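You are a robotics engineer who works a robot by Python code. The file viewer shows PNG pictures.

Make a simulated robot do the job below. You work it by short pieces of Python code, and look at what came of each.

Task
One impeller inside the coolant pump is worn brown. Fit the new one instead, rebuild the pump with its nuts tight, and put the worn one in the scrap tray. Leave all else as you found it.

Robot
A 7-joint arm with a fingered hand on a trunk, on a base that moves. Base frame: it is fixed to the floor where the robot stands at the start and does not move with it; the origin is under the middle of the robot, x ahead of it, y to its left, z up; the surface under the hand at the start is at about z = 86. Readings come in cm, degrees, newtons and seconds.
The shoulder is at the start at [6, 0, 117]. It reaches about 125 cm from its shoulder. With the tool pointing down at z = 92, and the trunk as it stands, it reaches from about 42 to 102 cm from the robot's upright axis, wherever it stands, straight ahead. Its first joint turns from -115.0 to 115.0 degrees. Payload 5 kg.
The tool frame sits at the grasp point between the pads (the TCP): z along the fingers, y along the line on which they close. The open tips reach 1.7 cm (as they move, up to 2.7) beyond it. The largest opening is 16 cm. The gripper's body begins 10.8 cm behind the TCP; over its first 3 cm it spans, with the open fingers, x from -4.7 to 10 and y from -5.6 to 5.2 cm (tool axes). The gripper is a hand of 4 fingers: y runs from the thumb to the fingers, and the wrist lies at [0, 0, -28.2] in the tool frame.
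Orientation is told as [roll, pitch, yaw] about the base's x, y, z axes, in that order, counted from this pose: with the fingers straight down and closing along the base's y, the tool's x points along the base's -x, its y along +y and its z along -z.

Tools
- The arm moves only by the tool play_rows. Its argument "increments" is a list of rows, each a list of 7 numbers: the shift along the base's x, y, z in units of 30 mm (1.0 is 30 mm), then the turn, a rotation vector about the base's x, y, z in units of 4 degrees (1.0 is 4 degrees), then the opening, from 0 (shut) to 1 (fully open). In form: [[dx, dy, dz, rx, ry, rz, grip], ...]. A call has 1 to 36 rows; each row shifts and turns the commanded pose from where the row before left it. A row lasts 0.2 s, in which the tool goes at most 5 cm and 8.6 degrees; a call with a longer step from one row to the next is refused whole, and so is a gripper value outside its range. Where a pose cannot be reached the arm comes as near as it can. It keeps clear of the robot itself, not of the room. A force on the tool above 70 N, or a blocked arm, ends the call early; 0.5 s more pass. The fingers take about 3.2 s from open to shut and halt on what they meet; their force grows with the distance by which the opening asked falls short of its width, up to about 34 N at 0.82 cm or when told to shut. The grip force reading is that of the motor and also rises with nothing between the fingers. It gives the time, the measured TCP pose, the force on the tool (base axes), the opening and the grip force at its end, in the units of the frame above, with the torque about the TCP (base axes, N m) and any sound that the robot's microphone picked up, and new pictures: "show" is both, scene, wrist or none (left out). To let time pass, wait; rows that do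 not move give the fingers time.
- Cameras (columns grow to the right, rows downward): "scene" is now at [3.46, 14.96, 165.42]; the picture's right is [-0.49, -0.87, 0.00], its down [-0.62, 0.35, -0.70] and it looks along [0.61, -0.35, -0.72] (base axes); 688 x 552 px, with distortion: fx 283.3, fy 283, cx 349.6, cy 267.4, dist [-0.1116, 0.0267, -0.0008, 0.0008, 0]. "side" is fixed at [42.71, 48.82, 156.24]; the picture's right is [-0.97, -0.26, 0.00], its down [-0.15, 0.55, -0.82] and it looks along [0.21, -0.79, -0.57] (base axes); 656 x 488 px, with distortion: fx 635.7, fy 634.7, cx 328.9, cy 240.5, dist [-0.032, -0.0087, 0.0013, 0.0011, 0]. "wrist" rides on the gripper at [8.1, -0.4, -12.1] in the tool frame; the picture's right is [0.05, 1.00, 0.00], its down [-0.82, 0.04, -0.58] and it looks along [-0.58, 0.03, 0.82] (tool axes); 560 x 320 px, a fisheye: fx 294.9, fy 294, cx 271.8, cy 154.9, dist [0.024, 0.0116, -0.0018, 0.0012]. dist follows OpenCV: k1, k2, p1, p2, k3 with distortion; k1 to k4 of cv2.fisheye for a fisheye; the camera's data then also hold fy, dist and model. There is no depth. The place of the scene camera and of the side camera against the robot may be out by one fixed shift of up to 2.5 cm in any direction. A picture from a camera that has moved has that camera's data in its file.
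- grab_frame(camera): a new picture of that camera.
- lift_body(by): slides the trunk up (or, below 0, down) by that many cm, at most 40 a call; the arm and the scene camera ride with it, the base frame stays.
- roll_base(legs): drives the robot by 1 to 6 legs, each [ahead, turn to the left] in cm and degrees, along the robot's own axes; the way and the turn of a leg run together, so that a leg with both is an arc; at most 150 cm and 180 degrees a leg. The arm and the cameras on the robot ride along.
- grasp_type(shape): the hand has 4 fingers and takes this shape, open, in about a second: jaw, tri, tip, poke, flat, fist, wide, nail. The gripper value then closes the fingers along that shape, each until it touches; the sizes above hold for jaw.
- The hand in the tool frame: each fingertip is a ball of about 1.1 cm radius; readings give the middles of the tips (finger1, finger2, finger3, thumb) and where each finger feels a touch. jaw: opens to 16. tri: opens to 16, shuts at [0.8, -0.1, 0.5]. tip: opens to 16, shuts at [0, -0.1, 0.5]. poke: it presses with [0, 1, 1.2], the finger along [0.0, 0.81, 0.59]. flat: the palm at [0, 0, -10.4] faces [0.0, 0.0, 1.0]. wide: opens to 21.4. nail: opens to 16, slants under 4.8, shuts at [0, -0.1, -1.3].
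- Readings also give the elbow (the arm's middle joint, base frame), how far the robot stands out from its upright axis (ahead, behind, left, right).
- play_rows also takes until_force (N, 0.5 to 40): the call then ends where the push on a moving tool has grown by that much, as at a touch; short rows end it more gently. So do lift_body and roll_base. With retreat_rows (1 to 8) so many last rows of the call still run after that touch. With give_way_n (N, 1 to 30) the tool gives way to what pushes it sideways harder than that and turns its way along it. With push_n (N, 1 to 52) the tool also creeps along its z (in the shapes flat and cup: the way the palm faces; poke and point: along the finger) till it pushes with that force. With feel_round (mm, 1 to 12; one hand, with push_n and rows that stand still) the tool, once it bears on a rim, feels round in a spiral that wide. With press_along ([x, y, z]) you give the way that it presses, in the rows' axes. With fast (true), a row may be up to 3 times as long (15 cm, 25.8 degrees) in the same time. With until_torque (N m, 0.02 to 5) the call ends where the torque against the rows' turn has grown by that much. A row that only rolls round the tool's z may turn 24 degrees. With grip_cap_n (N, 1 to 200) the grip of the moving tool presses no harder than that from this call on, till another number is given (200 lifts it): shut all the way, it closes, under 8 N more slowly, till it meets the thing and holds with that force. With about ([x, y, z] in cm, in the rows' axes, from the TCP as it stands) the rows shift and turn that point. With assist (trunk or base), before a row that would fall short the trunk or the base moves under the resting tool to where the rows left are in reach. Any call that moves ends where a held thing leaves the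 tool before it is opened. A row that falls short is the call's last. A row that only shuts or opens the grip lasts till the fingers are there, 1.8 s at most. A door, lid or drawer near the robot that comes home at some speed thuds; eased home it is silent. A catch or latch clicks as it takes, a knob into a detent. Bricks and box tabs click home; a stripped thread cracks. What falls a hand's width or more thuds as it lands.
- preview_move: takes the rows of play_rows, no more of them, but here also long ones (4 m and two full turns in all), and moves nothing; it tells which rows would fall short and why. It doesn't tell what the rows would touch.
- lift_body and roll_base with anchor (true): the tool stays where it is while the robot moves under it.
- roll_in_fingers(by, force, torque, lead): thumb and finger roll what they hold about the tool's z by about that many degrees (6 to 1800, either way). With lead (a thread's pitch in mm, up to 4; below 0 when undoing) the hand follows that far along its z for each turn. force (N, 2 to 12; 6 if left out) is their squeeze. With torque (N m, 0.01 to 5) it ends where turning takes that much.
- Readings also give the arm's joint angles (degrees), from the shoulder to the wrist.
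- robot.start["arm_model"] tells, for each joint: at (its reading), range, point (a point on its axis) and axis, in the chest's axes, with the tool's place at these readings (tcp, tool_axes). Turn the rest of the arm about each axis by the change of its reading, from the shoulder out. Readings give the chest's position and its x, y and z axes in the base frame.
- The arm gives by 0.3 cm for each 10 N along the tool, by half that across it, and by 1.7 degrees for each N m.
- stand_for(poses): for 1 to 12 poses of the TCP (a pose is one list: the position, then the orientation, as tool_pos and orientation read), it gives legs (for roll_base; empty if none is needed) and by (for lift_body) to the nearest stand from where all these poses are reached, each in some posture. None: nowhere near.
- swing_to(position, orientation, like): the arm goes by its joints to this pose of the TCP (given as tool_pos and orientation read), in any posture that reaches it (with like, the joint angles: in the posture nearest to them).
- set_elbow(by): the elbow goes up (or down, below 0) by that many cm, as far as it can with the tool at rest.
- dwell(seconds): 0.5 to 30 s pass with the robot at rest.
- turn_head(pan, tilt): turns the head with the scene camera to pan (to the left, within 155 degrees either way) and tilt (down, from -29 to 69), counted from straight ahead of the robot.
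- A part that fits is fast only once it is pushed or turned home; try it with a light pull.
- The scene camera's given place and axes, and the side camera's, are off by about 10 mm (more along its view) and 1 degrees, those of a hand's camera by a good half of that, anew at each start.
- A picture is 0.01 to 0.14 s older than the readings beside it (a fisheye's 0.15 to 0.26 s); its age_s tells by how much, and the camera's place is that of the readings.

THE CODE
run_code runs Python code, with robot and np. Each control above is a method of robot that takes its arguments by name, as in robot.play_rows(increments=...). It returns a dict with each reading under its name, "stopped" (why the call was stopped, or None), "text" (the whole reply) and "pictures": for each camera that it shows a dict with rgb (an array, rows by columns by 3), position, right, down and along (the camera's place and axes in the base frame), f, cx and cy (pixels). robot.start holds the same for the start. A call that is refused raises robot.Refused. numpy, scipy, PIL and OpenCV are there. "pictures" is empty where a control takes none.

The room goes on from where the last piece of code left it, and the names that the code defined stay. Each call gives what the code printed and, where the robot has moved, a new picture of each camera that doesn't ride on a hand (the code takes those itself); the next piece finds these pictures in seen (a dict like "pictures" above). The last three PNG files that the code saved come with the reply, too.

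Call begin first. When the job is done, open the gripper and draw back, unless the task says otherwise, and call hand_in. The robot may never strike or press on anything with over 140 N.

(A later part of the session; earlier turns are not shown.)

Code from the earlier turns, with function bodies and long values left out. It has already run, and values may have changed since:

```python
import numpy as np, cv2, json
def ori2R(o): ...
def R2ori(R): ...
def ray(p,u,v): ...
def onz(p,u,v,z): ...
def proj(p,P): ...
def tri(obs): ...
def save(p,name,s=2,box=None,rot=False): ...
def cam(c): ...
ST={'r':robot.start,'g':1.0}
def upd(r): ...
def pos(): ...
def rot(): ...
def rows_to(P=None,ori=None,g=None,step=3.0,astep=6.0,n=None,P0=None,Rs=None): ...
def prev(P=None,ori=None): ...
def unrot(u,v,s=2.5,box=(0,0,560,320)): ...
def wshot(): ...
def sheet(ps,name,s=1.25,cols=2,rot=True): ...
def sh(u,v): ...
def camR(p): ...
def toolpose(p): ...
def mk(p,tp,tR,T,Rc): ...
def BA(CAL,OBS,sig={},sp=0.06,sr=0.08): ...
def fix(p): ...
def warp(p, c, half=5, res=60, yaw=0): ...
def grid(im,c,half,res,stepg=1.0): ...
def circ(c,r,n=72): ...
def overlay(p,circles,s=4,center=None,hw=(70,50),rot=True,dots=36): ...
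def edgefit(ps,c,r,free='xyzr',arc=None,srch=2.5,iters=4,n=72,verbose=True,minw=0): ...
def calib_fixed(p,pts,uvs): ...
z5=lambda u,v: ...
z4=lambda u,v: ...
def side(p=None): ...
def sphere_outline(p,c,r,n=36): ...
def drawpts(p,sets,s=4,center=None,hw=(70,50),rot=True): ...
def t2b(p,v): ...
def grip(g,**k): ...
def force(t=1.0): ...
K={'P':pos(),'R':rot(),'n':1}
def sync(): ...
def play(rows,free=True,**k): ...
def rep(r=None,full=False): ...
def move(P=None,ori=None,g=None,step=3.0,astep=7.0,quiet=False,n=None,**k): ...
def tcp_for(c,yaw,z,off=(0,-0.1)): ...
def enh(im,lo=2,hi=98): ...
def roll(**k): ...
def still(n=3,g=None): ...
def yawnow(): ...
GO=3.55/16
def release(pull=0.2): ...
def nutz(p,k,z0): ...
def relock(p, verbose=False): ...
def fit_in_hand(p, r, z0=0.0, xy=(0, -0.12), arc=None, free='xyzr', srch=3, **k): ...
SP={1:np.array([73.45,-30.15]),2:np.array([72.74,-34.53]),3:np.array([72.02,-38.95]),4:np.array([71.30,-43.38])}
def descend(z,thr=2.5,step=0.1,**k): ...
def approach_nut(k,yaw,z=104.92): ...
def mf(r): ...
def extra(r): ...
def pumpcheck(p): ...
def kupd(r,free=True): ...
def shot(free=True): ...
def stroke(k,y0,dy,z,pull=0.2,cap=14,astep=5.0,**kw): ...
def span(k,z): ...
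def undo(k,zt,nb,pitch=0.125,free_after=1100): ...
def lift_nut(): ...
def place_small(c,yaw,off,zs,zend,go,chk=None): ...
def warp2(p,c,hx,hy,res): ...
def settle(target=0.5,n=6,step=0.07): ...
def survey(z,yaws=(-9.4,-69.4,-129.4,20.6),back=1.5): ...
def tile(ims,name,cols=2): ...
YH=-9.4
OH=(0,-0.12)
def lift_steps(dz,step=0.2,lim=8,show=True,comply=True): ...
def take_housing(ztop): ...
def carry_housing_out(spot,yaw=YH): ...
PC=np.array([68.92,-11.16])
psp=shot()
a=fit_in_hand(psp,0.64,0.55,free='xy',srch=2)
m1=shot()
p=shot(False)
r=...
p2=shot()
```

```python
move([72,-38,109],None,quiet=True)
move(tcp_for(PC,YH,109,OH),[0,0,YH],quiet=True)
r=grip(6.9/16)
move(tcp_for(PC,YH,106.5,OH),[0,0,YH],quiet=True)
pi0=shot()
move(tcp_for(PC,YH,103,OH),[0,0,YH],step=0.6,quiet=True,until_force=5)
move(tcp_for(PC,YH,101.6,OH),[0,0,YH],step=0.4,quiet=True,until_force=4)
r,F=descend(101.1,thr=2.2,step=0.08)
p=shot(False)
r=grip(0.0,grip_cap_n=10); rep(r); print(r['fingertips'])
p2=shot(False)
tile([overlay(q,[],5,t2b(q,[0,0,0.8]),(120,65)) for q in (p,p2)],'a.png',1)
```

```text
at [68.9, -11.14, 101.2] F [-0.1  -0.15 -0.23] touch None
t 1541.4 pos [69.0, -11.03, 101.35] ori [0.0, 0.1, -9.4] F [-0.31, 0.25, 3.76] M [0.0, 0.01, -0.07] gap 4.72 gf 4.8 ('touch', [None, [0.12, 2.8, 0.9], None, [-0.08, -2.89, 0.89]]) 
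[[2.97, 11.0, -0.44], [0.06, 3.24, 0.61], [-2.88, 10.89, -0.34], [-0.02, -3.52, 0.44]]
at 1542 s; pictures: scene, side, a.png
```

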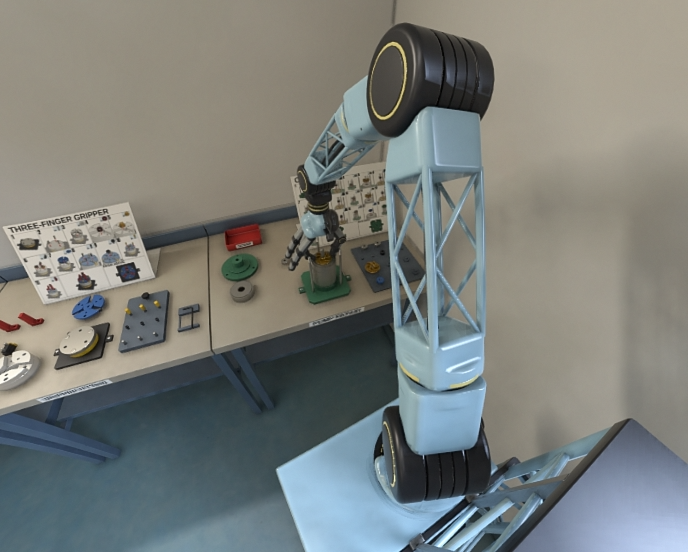

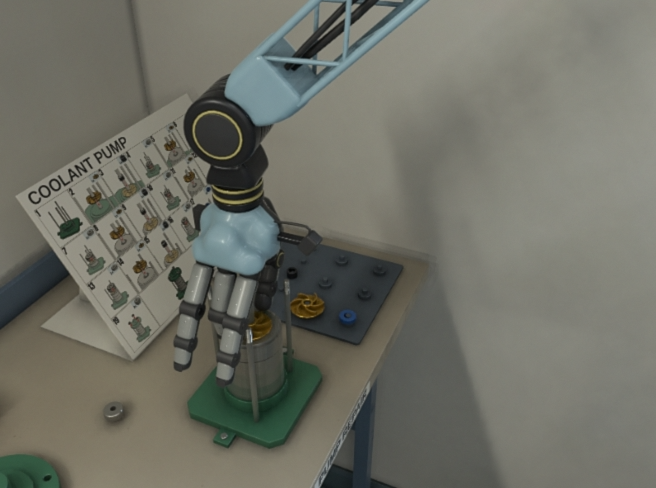

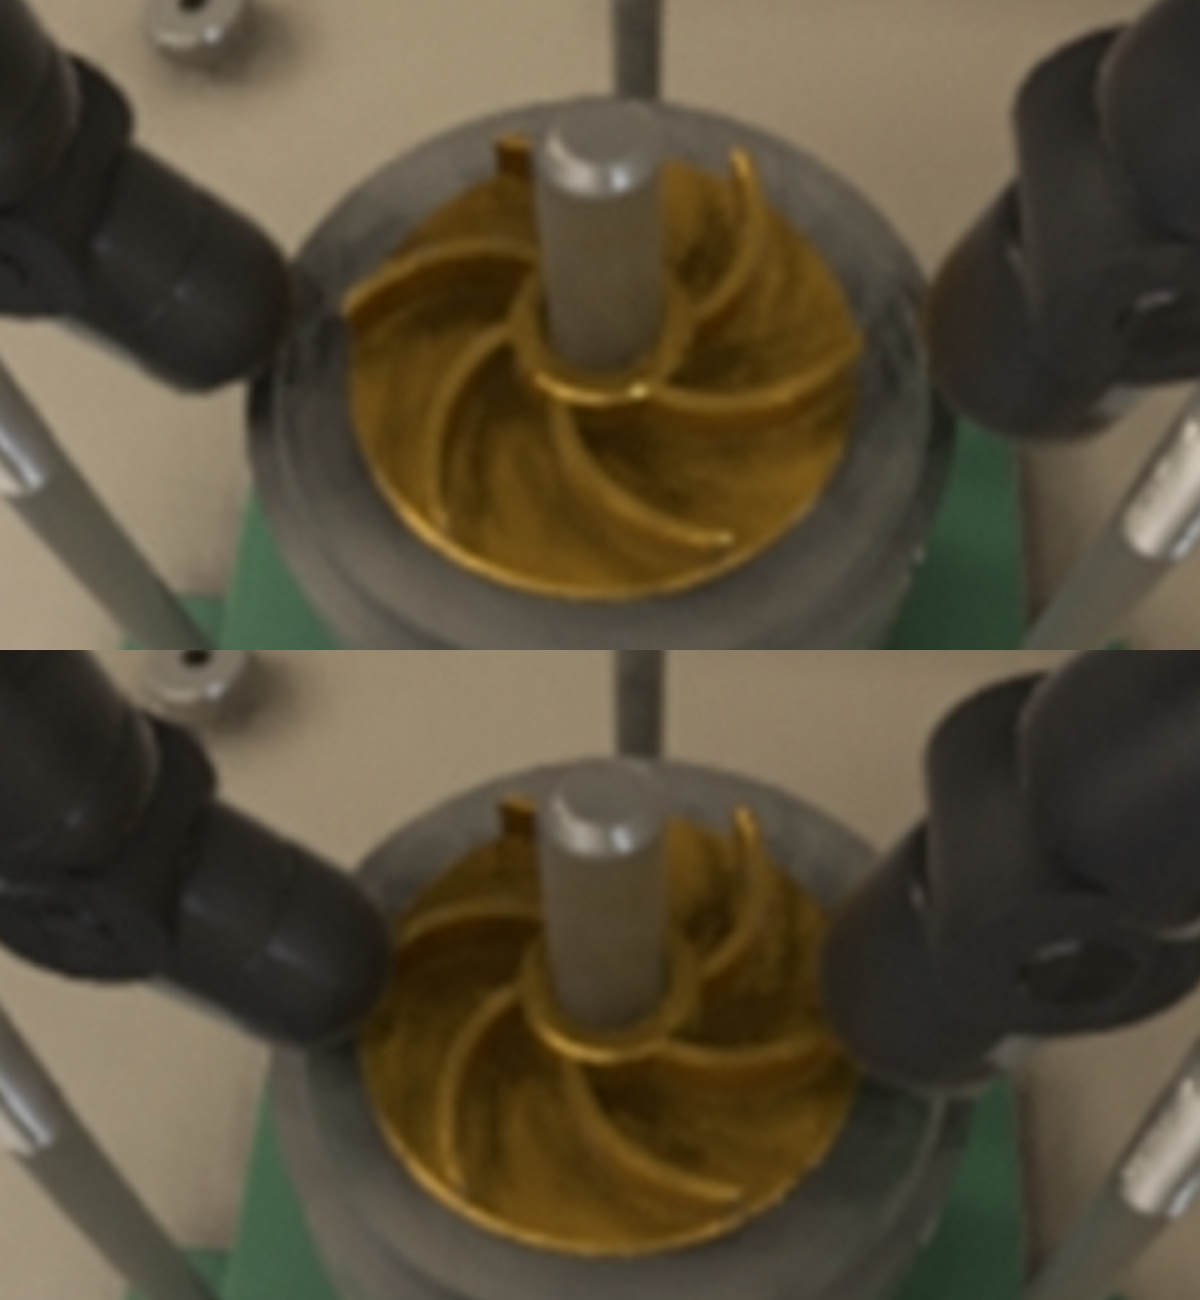

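```python
r=play(still(5,0),free=False); rep(r); print(r['fingertips'])
sync(); K['P'][2]-=0.1
ok=lift_steps(1.0,lim=8); print(ST['r']['fingertips'],ST['r']['grip_force'])
p3=shot(False); s=side()
tile([overlay(p3,[],5,t2b(p3,[0,0,0.8]),(120,65)),overlay(s,[],9,[*PC,100.8],(60,35),rot=False)],'a.png',1)
```

```text
t 1543.5 pos [68.94, -11.07, 101.31] ori [0.0, 0.1, -9.4] F [-0.13, 1.06, 4.04] M [0.03, 0.01, -0.01] gap 4.72 gf 4.7 ('touch', [None, [0.14, 2.8, 0.9], None, [-0.15, -2.87, 0.91]]) 
[[2.97, 11.0, -0.44], [0.06, 3.24, 0.61], [-2.88, 10.89, -0.34], [-0.02, -3.52, 0.44]]
   [68.93, -11.0, 101.55] [-0.21  0.56  2.98] 4.41 [[0.08, 2.73, 0.94], [-0.15, -2.87, 1.01]] 
   [68.88, -10.89, 101.67] [0.5  1.89 3.32] 3.9 [[0.06, 2.55, 1.64], [-0.08, -2.96, 1.58]] 
   [68.87, -10.92, 101.72] [1.44 2.25 0.89] 3.76 [[0.06, 2.6, 1.7], [-0.19, -3.04, 1.62]] 
   [68.88, -10.87, 101.91] [ 0.21  2.15 -1.41] 3.65 [[0.11, 2.47, 1.68], [-0.29, -3.13, 1.76]] 
   [69.08, -10.87, 102.09] [ 0.09  1.25 -1.31] 3.63 [[0.05, 2.6, 1.71], [-0.29, -3.22, 1.68]] 
[[3.02, 9.36, 0.34], [-0.04, 2.73, 0.55], [-2.95, 9.39, 0.54], [0.02, -2.85, 0.34]] 10.1
at 1551 s; pictures: scene, side, a.png
```

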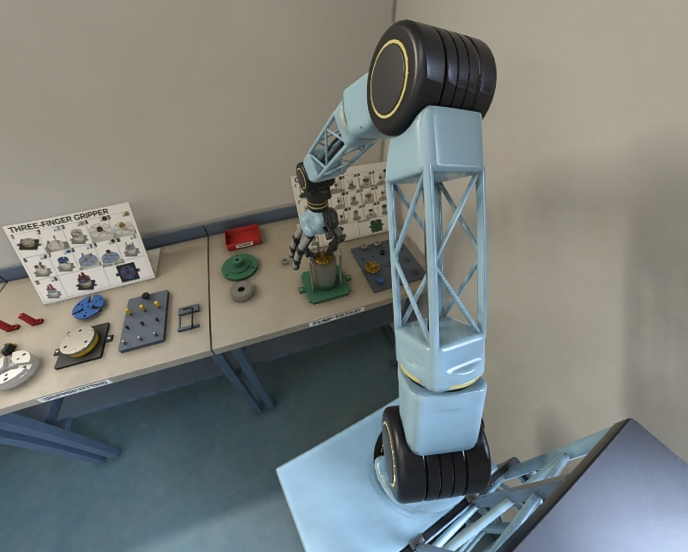

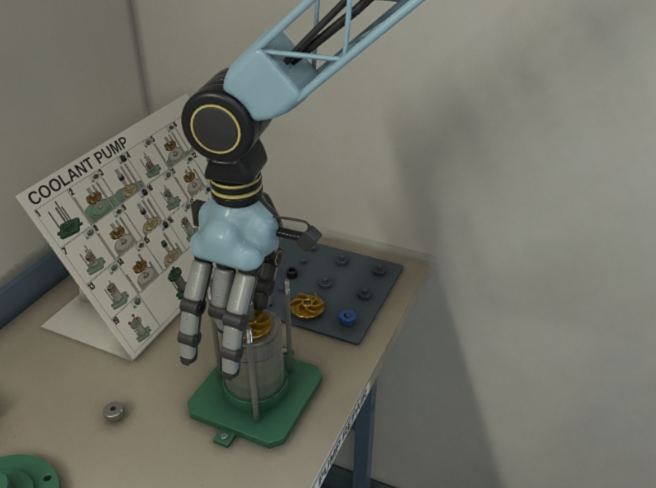

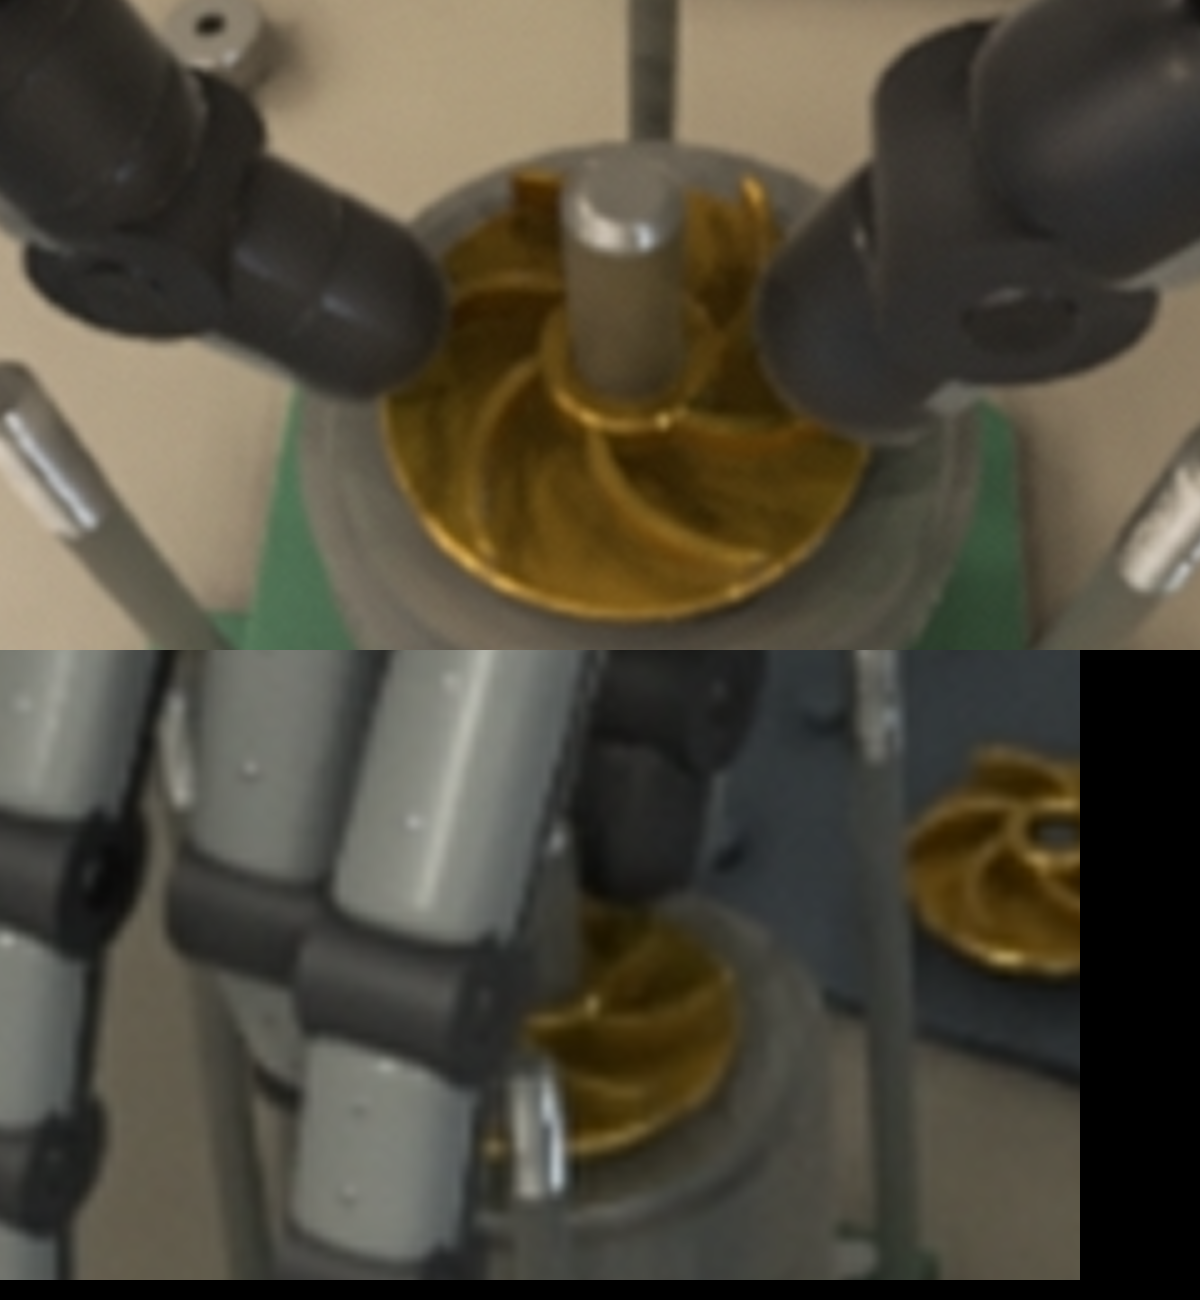

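```python
for i in range(6):
    r=play([[0,-0.02/3,-0.1/3,0,0,0,0]]+still(3,0),free=False)
    if mf(r)[2]>0.3: break
rep(r)
r=grip(6.9/16); sync(); rep(r)
move([K['P'][0],K['P'][1],109],None,step=0.8,quiet=True)
move([68,8,109],[0,0,YH],quiet=True)
upd(robot.grasp_type(shape='nail')); r=grip(0.0,grip_cap_n=10)
move([68,8,90],[0,0,YH],quiet=True)
move([68,8,88.4],[0,0,YH],step=0.5,quiet=True)
for i in range(12):
    r=play([[0,0,-0.1/3,0,0,0,0]]*2+still(3,0),free=False); print(r['tool_pos'],mf(r),r['fingertips'][0],r['fingertips'][2],r.get('touch'))
    if np.linalg.norm(mf(r))>6 or r['tool_pos'][2]<86.3: break
s=cam('scene')
sync(); move([68,8,92],None,step=1,quiet=True); print(ST['r']['fingertips'])
```

```text
t 1552.6 pos [68.82, -10.84, 101.88] ori [0.0, 0.1, -9.4] F [-0.71, 3.7, 0.42] M [0.05, -0.01, 0.01] gap 3.63 gf 10.4 ('touch', [None, [0.11, 2.6, 1.74], None, [-0.29, -3.07, 1.66]]) 
t 1554.8 pos [68.82, -10.88, 101.86] ori [-0.1, 0.1, -9.4] F [0.25, 0.23, 0.2] M [-0.01, -0.01, -0.02] gap 6.93 gf 0.1  
[68.21, 7.9, 88.3] [0.11, 0.08, 0.05] [2.99, 9.37, 0.48] [-2.99, 9.39, 0.52] None
[68.12, 7.99, 88.14] [0.0, -0.11, -0.23] [2.99, 9.37, 0.48] [-2.99, 9.39, 0.52] None
[68.17, 7.98, 87.99] [-0.17, 0.07, -0.21] [2.99, 9.37, 0.48] [-2.99, 9.39, 0.52] None
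[68.2, 7.98, 87.64] [0.08, 0.1, 0.31] [2.99, 9.37, 0.48] [-2.99, 9.39, 0.52] None
[68.23, 7.97, 87.66] [-0.06, 0.13, -0.21] [2.99, 9.37, 0.48] [-2.99, 9.39, 0.52] None
[68.09, 7.91, 87.31] [-0.31, -0.25, 1.46] [2.99, 9.37, 0.48] [-2.99, 9.39, 0.52] [[3.05, 9.37, 1.45], None, [-3.0, 9.39, 1.38], None]
[68.06, 8.04, 87.25] [-0.76, -0.9, 3.17] [2.99, 9.37, 0.48] [-3.05, 9.54, 0.39] [[2.99, 9.35, 1.24], None, [-2.98, 9.53, 1.29], None]
[68.19, 7.97, 87.2] [-0.77, -2.29, 6.94] [2.94, 9.52, 0.47] [-3.05, 9.54, 0.39] [[3.01, 9.53, 1.25], None, [-2.98, 9.55, 1.34], None]
[[2.94, 9.52, 0.47], [-0.03, 0.56, -1.22], [-3.03, 9.44, 0.47], [-0.1, -1.2, -1.39]]
at 1581 s; pictures: scene, side
```

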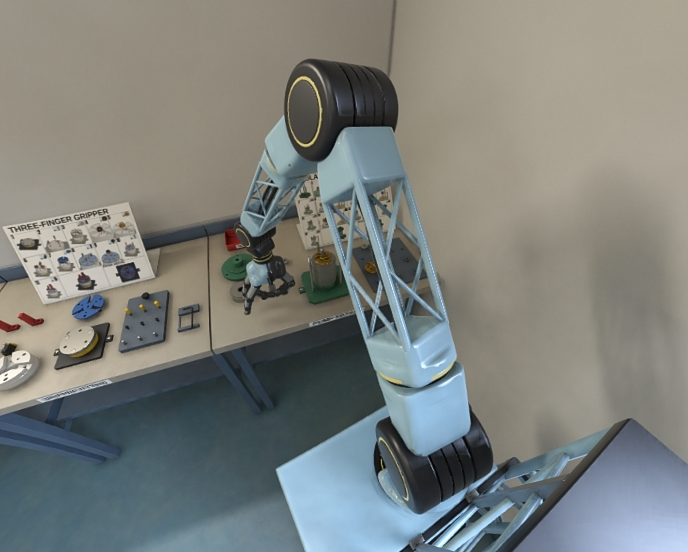

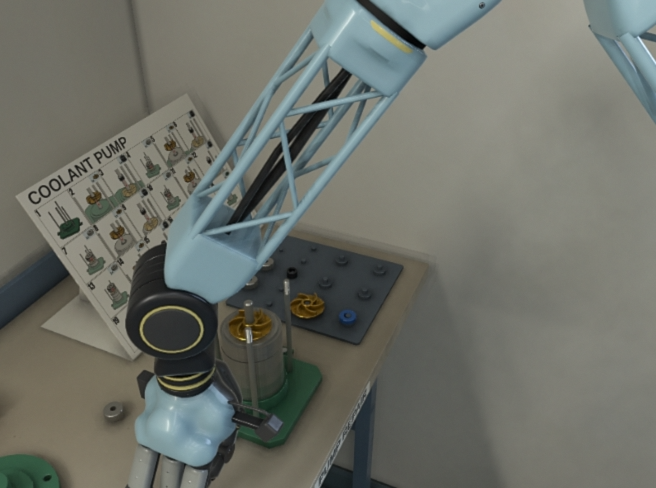

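```python
move([68,8,100],[0,0,-60],quiet=True)
ims=[]
for g in (4.8,5.5,6.2,7.0):
    r=grip(g/16); print('nail',r['finger_gap'],r['fingertips'])
    if g in(5.5,7.0): p=shot(); ims.append(overlay(p,[],3,t2b(p,[0,0,0]),(140,70)))
for shp in ('tri','jaw'):
    upd(robot.grasp_type(shape=shp))
    for g in (7.0,5.5):
        r=grip(g/16); print(shp,r['finger_gap'],r['fingertips'])
    p=shot(); ims.append(overlay(p,[],3,t2b(p,[0,0,0]),(140,70)))
tile(ims,'a.png',2)
```

```text
nail 4.79 [[2.97, 12.39, -1.49], [-0.03, 3.4, -1.13], [-2.97, 12.45, -1.5], [-0.02, -3.58, -1.39]]
nail 5.35 [[2.97, 12.39, -1.49], [0.04, 3.76, -0.64], [-2.97, 12.45, -1.5], [0.03, -4.06, -0.89]]
nail 6.18 [[2.97, 12.39, -1.49], [0.02, 4.24, -0.11], [-2.97, 12.45, -1.5], [-0.01, -4.34, -0.28]]
nail 7.02 [[2.97, 12.39, -1.49], [-0.02, 4.59, 0.52], [-2.97, 12.45, -1.5], [-0.02, -4.84, 0.34]]
tri 7.02 [[3.01, 4.47, 0.61], [-0.01, 4.56, 0.6], [-3.04, 12.48, -1.61], [-0.02, -4.8, 0.38]]
tri 5.49 [[3.0, 3.77, 0.68], [-0.01, 3.81, 0.73], [-2.96, 12.45, -1.58], [0.0, -3.96, 0.36]]
jaw 6.94 [[3.02, 4.46, 0.62], [-0.05, 4.53, 0.58], [-2.98, 4.45, 0.6], [0.0, -4.84, 0.39]]
jaw 5.56 [[2.99, 3.84, 0.6], [-0.03, 3.81, 0.55], [-3.11, 3.86, 0.67], [0.01, -4.06, 0.38]]
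at 1606 s; pictures: scene, side, a.png
```

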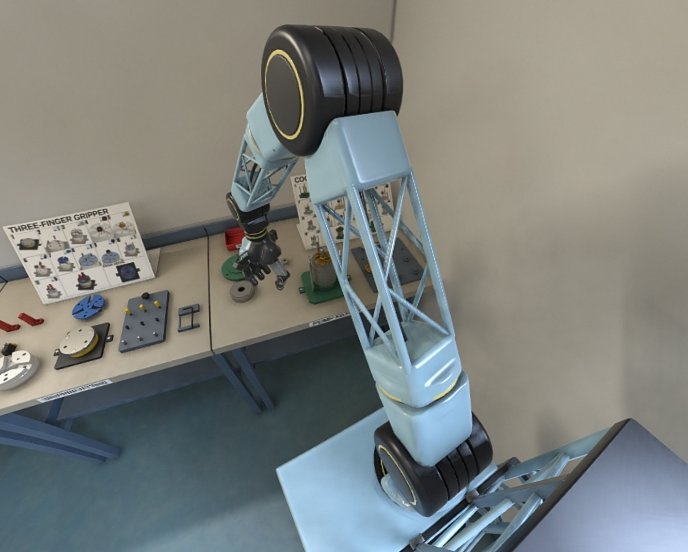

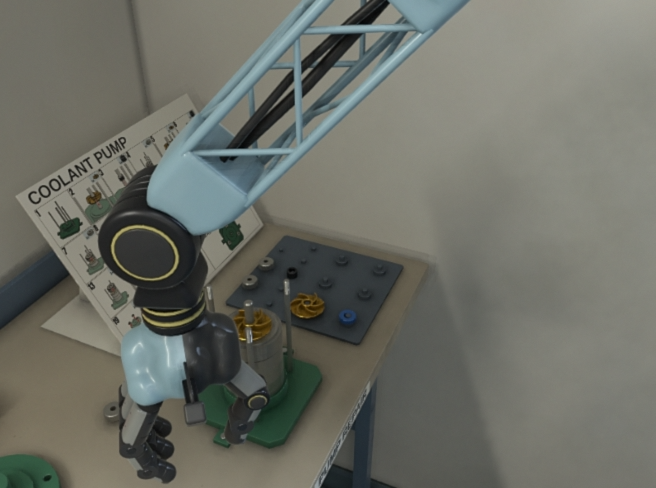

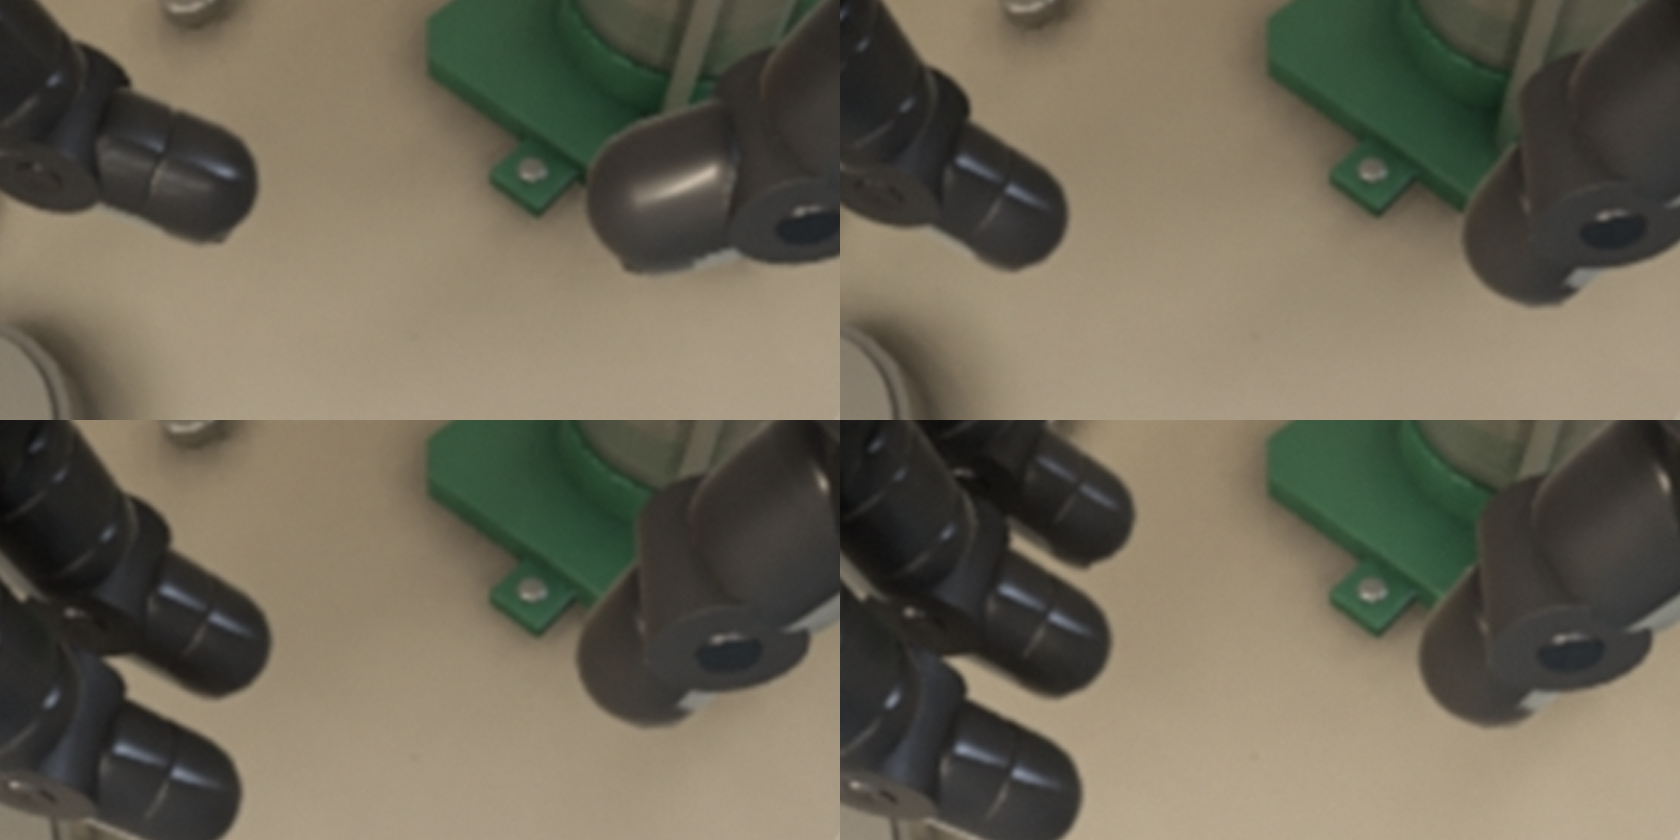

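```python
upd(robot.grasp_type(shape='tip')); grip(6.6/16)
move([68,8,109],[0,0,YH],quiet=True)
move(tcp_for(PC,YH,109,OH),[0,0,YH],quiet=True)
move(tcp_for(PC,YH,106.5,OH),[0,0,YH],quiet=True)
pi0=shot(); edgefit([pi0],[*PC,103.44],0.578,free='xy',arc=[(90,270)],srch=2); edgefit([pi0],[*PC,99.4],3.7,free='xy',arc=[(-100,100)],srch=2)
move(tcp_for(PC,YH,103,OH),[0,0,YH],step=0.6,quiet=True,until_force=5)
move(tcp_for(PC,YH,101.5,OH),[0,0,YH],step=0.4,quiet=True,until_force=4)
r=grip(6.2/16)
r,F=descend(100.5,thr=2.2,step=0.06); print(ST['r']['fingertips'])
p=shot(False)
r=play(still(2,5.7/16)+still(3,5.7/16),free=False,grip_cap_n=8); rep(r); print(r['fingertips'])
r=grip(0.0,grip_cap_n=8); rep(r); print(r['fingertips'])
p2=shot(False)
tile([overlay(q,[],5,t2b(q,[0,0,0.8]),(120,65)) for q in (p,p2)],'a.png',1)
```

```text
circle [ 68.964 -11.158 103.44    0.578] med 0.52 n 72
circle [ 68.916 -11.308  99.4     3.7  ] med 0.16 n 65
t 1624.5 pos [69.08, -10.97, 100.9] ori [0.1, 0.1, -9.4] F [0.3, -0.3, 2.6] M [-0.11, 0.01, -0.02] gap 6.16 gf 0.1 ('touch', [None, None, None, [-0.19, -4.06, 1.54]]) stopped in row 12: the force on the tool changed by as much as was asked; the commanded pose now lies on the row's line, as far along as the tool got
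  at [69.08, -10.97, 100.9] F [-0.42 -0.12  2.41] touch [None, None, None, [-0.1, -3.97, 1.5]]
[[3.03, 12.52, -1.47], [0.04, 4.09, 0.63], [-2.95, 12.52, -1.53], [-0.05, -4.36, 0.45]]
t 1627.8 pos [69.08, -10.98, 100.9] ori [-0.1, 0.0, -9.4] F [-0.01, -0.29, 2.41] M [-0.1, 0.03, 0.01] gap 5.66 gf 1.2 ('touch', [None, [-0.02, 3.64, 1.89], None, [-0.16, -4.22, 1.49]]) 
[[3.06, 11.74, -0.94], [0.04, 3.83, 0.66], [-3.02, 11.73, -0.92], [-0.03, -4.11, 0.39]]
t 1629.5 pos [69.09, -10.94, 100.94] ori [0.0, -0.1, -9.5] F [0.37, 0.56, 2.99] M [-0.13, 0.05, 0.0] gap 5.3 gf 8.0 ('touch', [None, [0.0, 3.51, 1.75], None, [-0.13, -4.19, 1.71]]) 
[[3.03, 9.93, 0.35], [-0.01, 3.76, 0.51], [-3.02, 9.49, 0.44], [0.0, -3.86, 0.41]]
at 1631 s; pictures: scene, side, a.png
```

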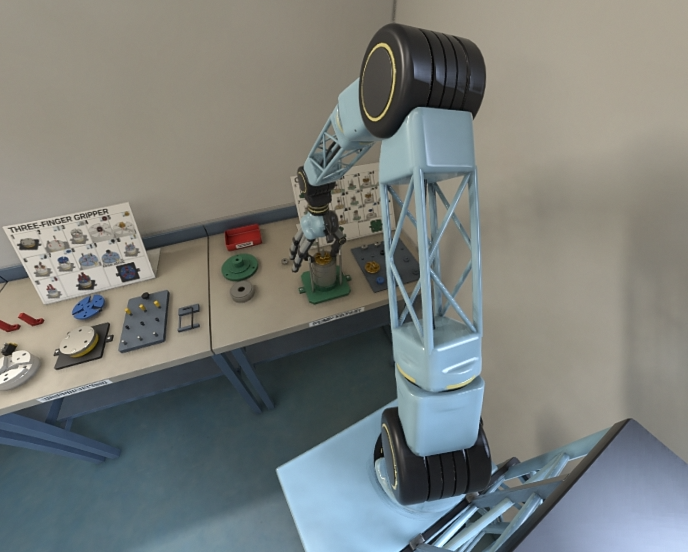

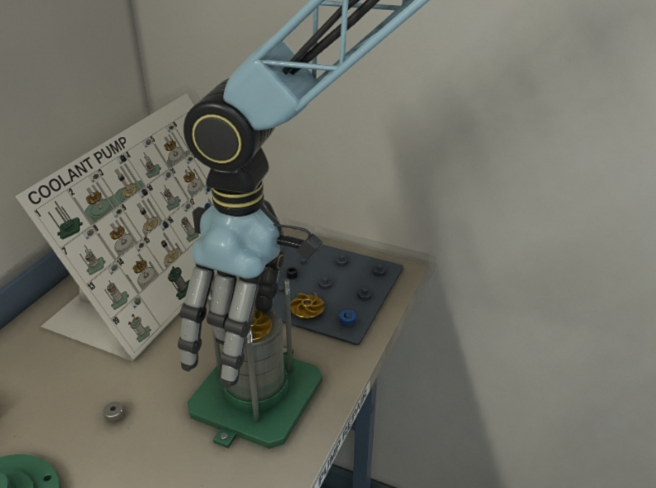

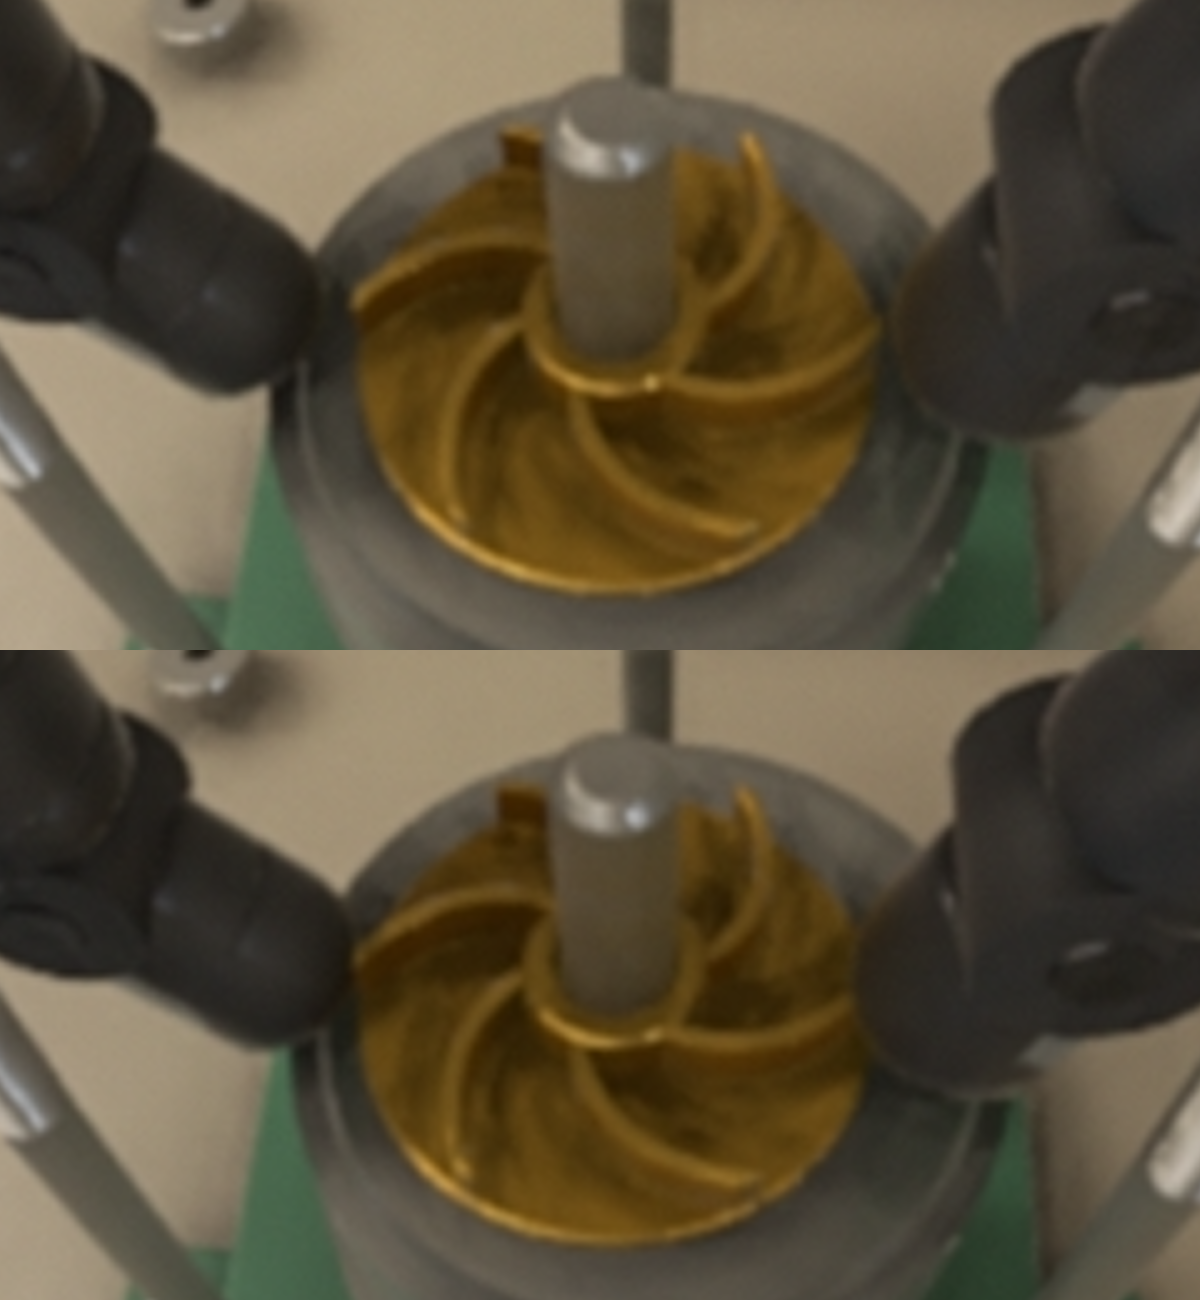

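```python
r=grip(6.6/16); sync()
move([K['P'][0],K['P'][1],107.5],None,step=0.8,quiet=True)
upd(robot.grasp_type(shape='nail')); r=grip(6.1/16); print(r['finger_gap'],r['fingertips'])
ON=(0,-0.15)
move(tcp_for(PC,YH,106,ON),[0,0,YH],quiet=True)
pi0=shot(); edgefit([pi0],[*PC,103.44],0.578,free='xy',arc=[(90,270)],srch=2); edgefit([pi0],[*PC,99.4],3.7,free='xy',arc=[(-100,100)],srch=2)
move(tcp_for(PC,YH,102.6,ON),[0,0,YH],step=0.6,quiet=True,until_force=5)
move(tcp_for(PC,YH,101.3,ON),[0,0,YH],step=0.3,quiet=True,until_force=4)
r,F=descend(100.45,thr=2.2,step=0.08); print(ST['r']['fingertips'])
p=shot(False)
r=play(still(3,5.75/16),free=False,grip_cap_n=8); r=play(still(3),free=False); rep(r); print(r['fingertips'])
r,F=descend(99.7,thr=2.0,step=0.06); print(ST['r']['fingertips'])
p2=shot(False)
tile([overlay(q,[],5,t2b(q,[0,0,0.2]),(120,65)) for q in (p,p2)],'a.png',1)
```

```text
6.04 [[3.1, 12.17, -1.32], [-0.03, 4.03, -0.22], [-3.09, 12.53, -1.54], [0.01, -4.38, -0.38]]
circle [ 69.002 -11.216 103.44    0.578] med 0.17 n 65
circle [ 68.954 -11.448  99.4     3.7  ] med 0.1 n 63
  at [68.96, -11.08, 100.48] F [-0.3  -0.27 -0.1 ] touch None
[[3.1, 12.17, -1.32], [-0.03, 4.03, -0.22], [-3.09, 12.53, -1.54], [0.01, -4.38, -0.38]]
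t 1653.0 pos [68.96, -11.08, 100.49] ori [-0.1, 0.1, -9.5] F [-0.05, -0.27, -0.05] M [-0.02, 0.01, 0.03] gap 5.71 gf 0.0  
[[3.05, 12.46, -1.53], [0.0, 3.97, -0.44], [-3.01, 12.56, -1.49], [0.02, -4.07, -0.69]]
t 1654.6 pos [69.01, -10.99, 100.19] ori [-0.2, 0.1, -9.5] F [-0.3, 0.3, 0.0] M [-0.03, 0.05, 0.01] gap 5.71 gf 0.1 ('touch', [None, None, None, [-0.15, -3.95, 0.79]]) stopped in row 6: the force on the tool changed by as much as was asked; the commanded pose now lies on the row's line, as far along as the tool got
  at [69.01, -10.99, 100.2] F [ 0.13 -0.14  0.98] touch [None, None, None, [-0.09, -3.91, 0.81]]
[[3.05, 12.46, -1.53], [0.0, 3.97, -0.44], [-3.01, 12.56, -1.49], [0.02, -4.07, -0.69]]
at 1656 s; pictures: scene, side, a.png
```

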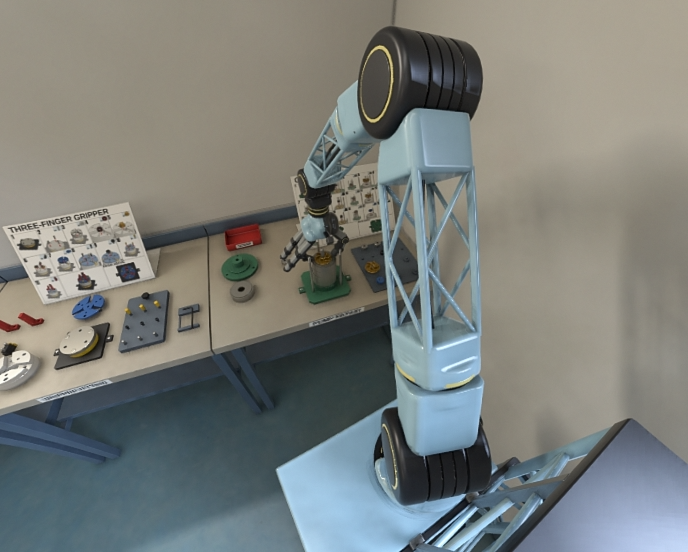

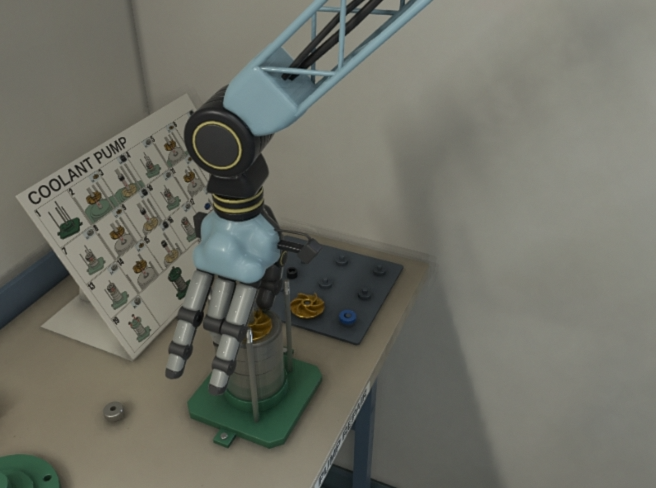

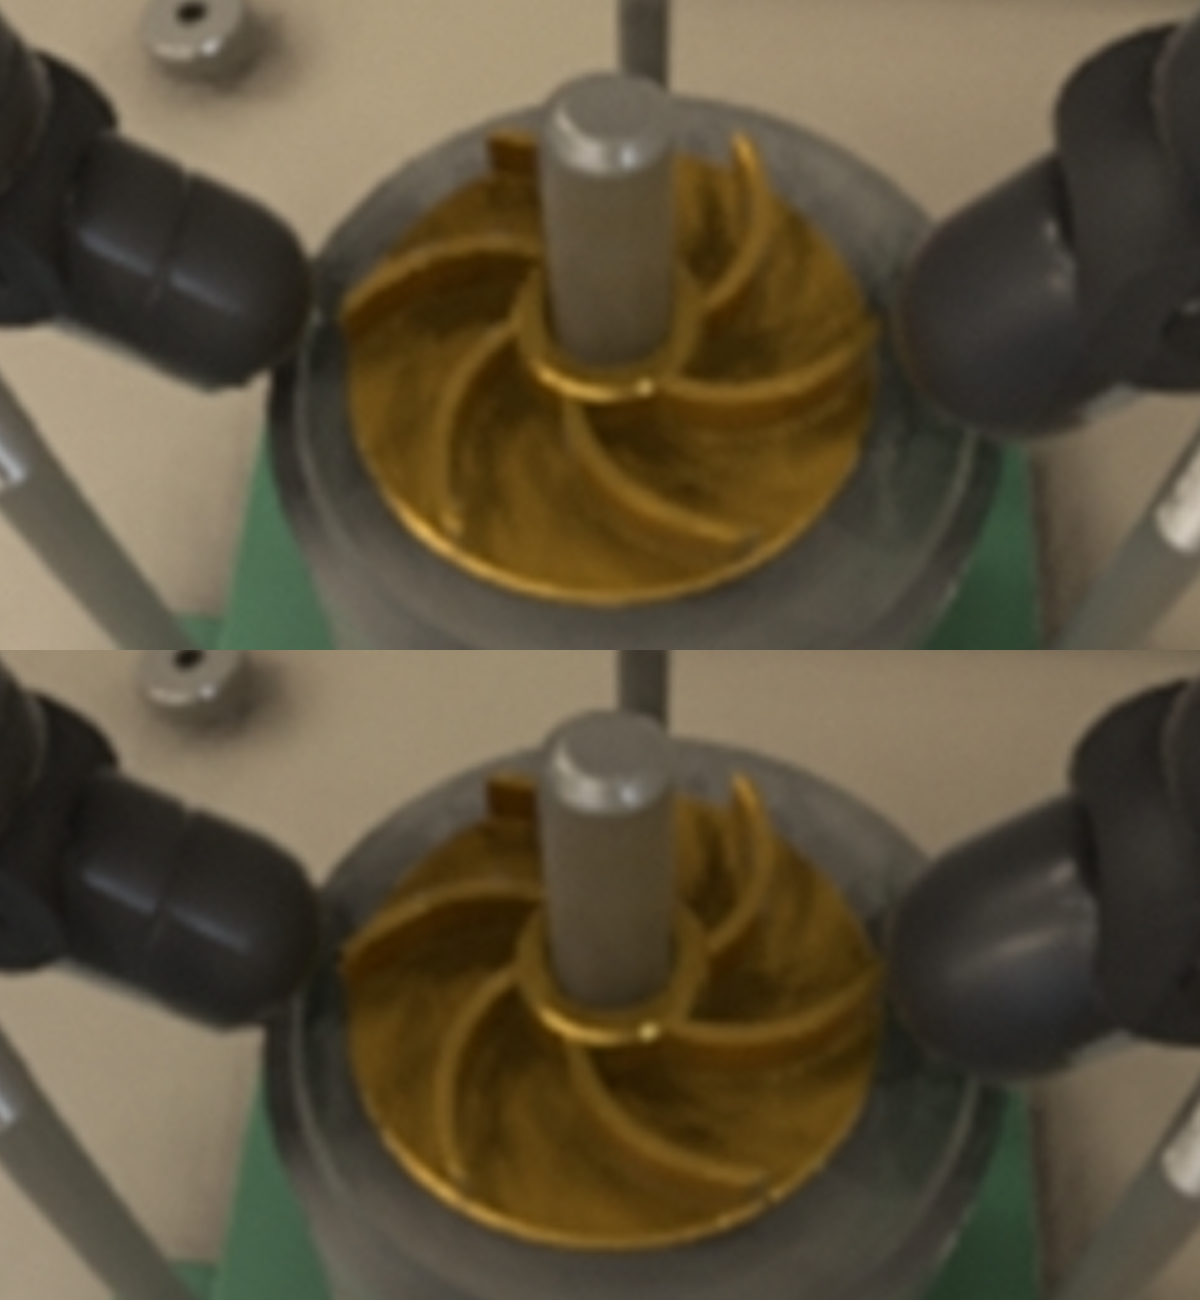

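```python
r=play(still(3,5.45/16)+still(5,5.45/16),push_n=2.5,grip_cap_n=8); rep(r); print(r['fingertips'])
r=play(still(3,5.2/16)+still(5,5.2/16),push_n=2.5); rep(r); print(r['fingertips'])
r=play(still(8,0.0),push_n=2.5,grip_cap_n=8); rep(r); print(r['fingertips'])
p=shot(False)
ok=lift_steps(0.8,lim=8); print(ST['r']['fingertips'],ST['r']['grip_force'])
p2=shot(False)
tile([overlay(q,[],5,t2b(q,[0,0,0.2]),(120,65)) for q in (p,p2)],'a.png',1)
```

```text
t 1658.0 pos [68.93, -11.04, 99.95] ori [-0.3, 0.0, -9.5] F [-0.11, -0.37, 1.44] M [-0.13, 0.0, -0.04] gap 5.47 gf 0.0 ('touch', [None, None, None, [-0.1, -3.55, 0.36]]) 
[[2.97, 12.15, -1.21], [-0.04, 3.86, -0.71], [-3.01, 12.56, -1.49], [-0.03, -4.08, -0.86]]
t 1660.3 pos [68.89, -11.07, 99.76] ori [-0.3, 0.0, -9.5] F [0.35, -0.33, 2.06] M [-0.09, 0.01, 0.02] gap 5.3 gf 4.1 ('touch', [None, [0.1, 2.78, -0.66], None, [-0.14, -3.12, -0.25]]) 
[[2.96, 10.25, 0.09], [-0.08, 3.57, -0.75], [-2.92, 10.37, 0.14], [-0.07, -3.87, -1.0]]
t 1662.1 pos [68.96, -10.97, 99.76] ori [-0.2, 0.0, -9.5] F [0.21, -0.35, 2.14] M [-0.02, 0.04, 0.0] gap 5.24 gf 7.6 ('touch', [None, [0.0, 2.84, -0.59], None, [-0.14, -3.06, -0.47]]) 
[[2.91, 9.48, 0.57], [-0.08, 3.57, -0.75], [-3.05, 9.54, 0.49], [-0.07, -3.87, -1.0]]
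   [68.85, -10.94, 99.97] [-0.32 -0.51  0.86] 5.24 [[0.11, 2.66, -0.58], [-0.11, -2.86, -0.33]] 
   [68.85, -10.94, 100.0] [-0.51  0.66  0.63] 5.14 [[0.08, 2.7, -0.58], [-0.06, -2.85, -0.31]] 
   [68.86, -11.04, 100.2] [ 0.2   0.37 -0.72] 5.01 [[0.4, 2.67, -0.08], [-0.54, -2.85, 0.11]] 
   [68.84, -11.1, 100.52] [ 0.34 -0.59 -0.77] 5.0 [[0.48, 2.78, 0.02], [-0.55, -2.89, 0.14]] 
[[2.94, 9.47, 0.41], [-0.01, 3.34, -1.0], [-3.03, 9.48, 0.43], [-0.05, -3.7, -1.19]] 7.7
at 1669 s; pictures: scene, side, a.png
```

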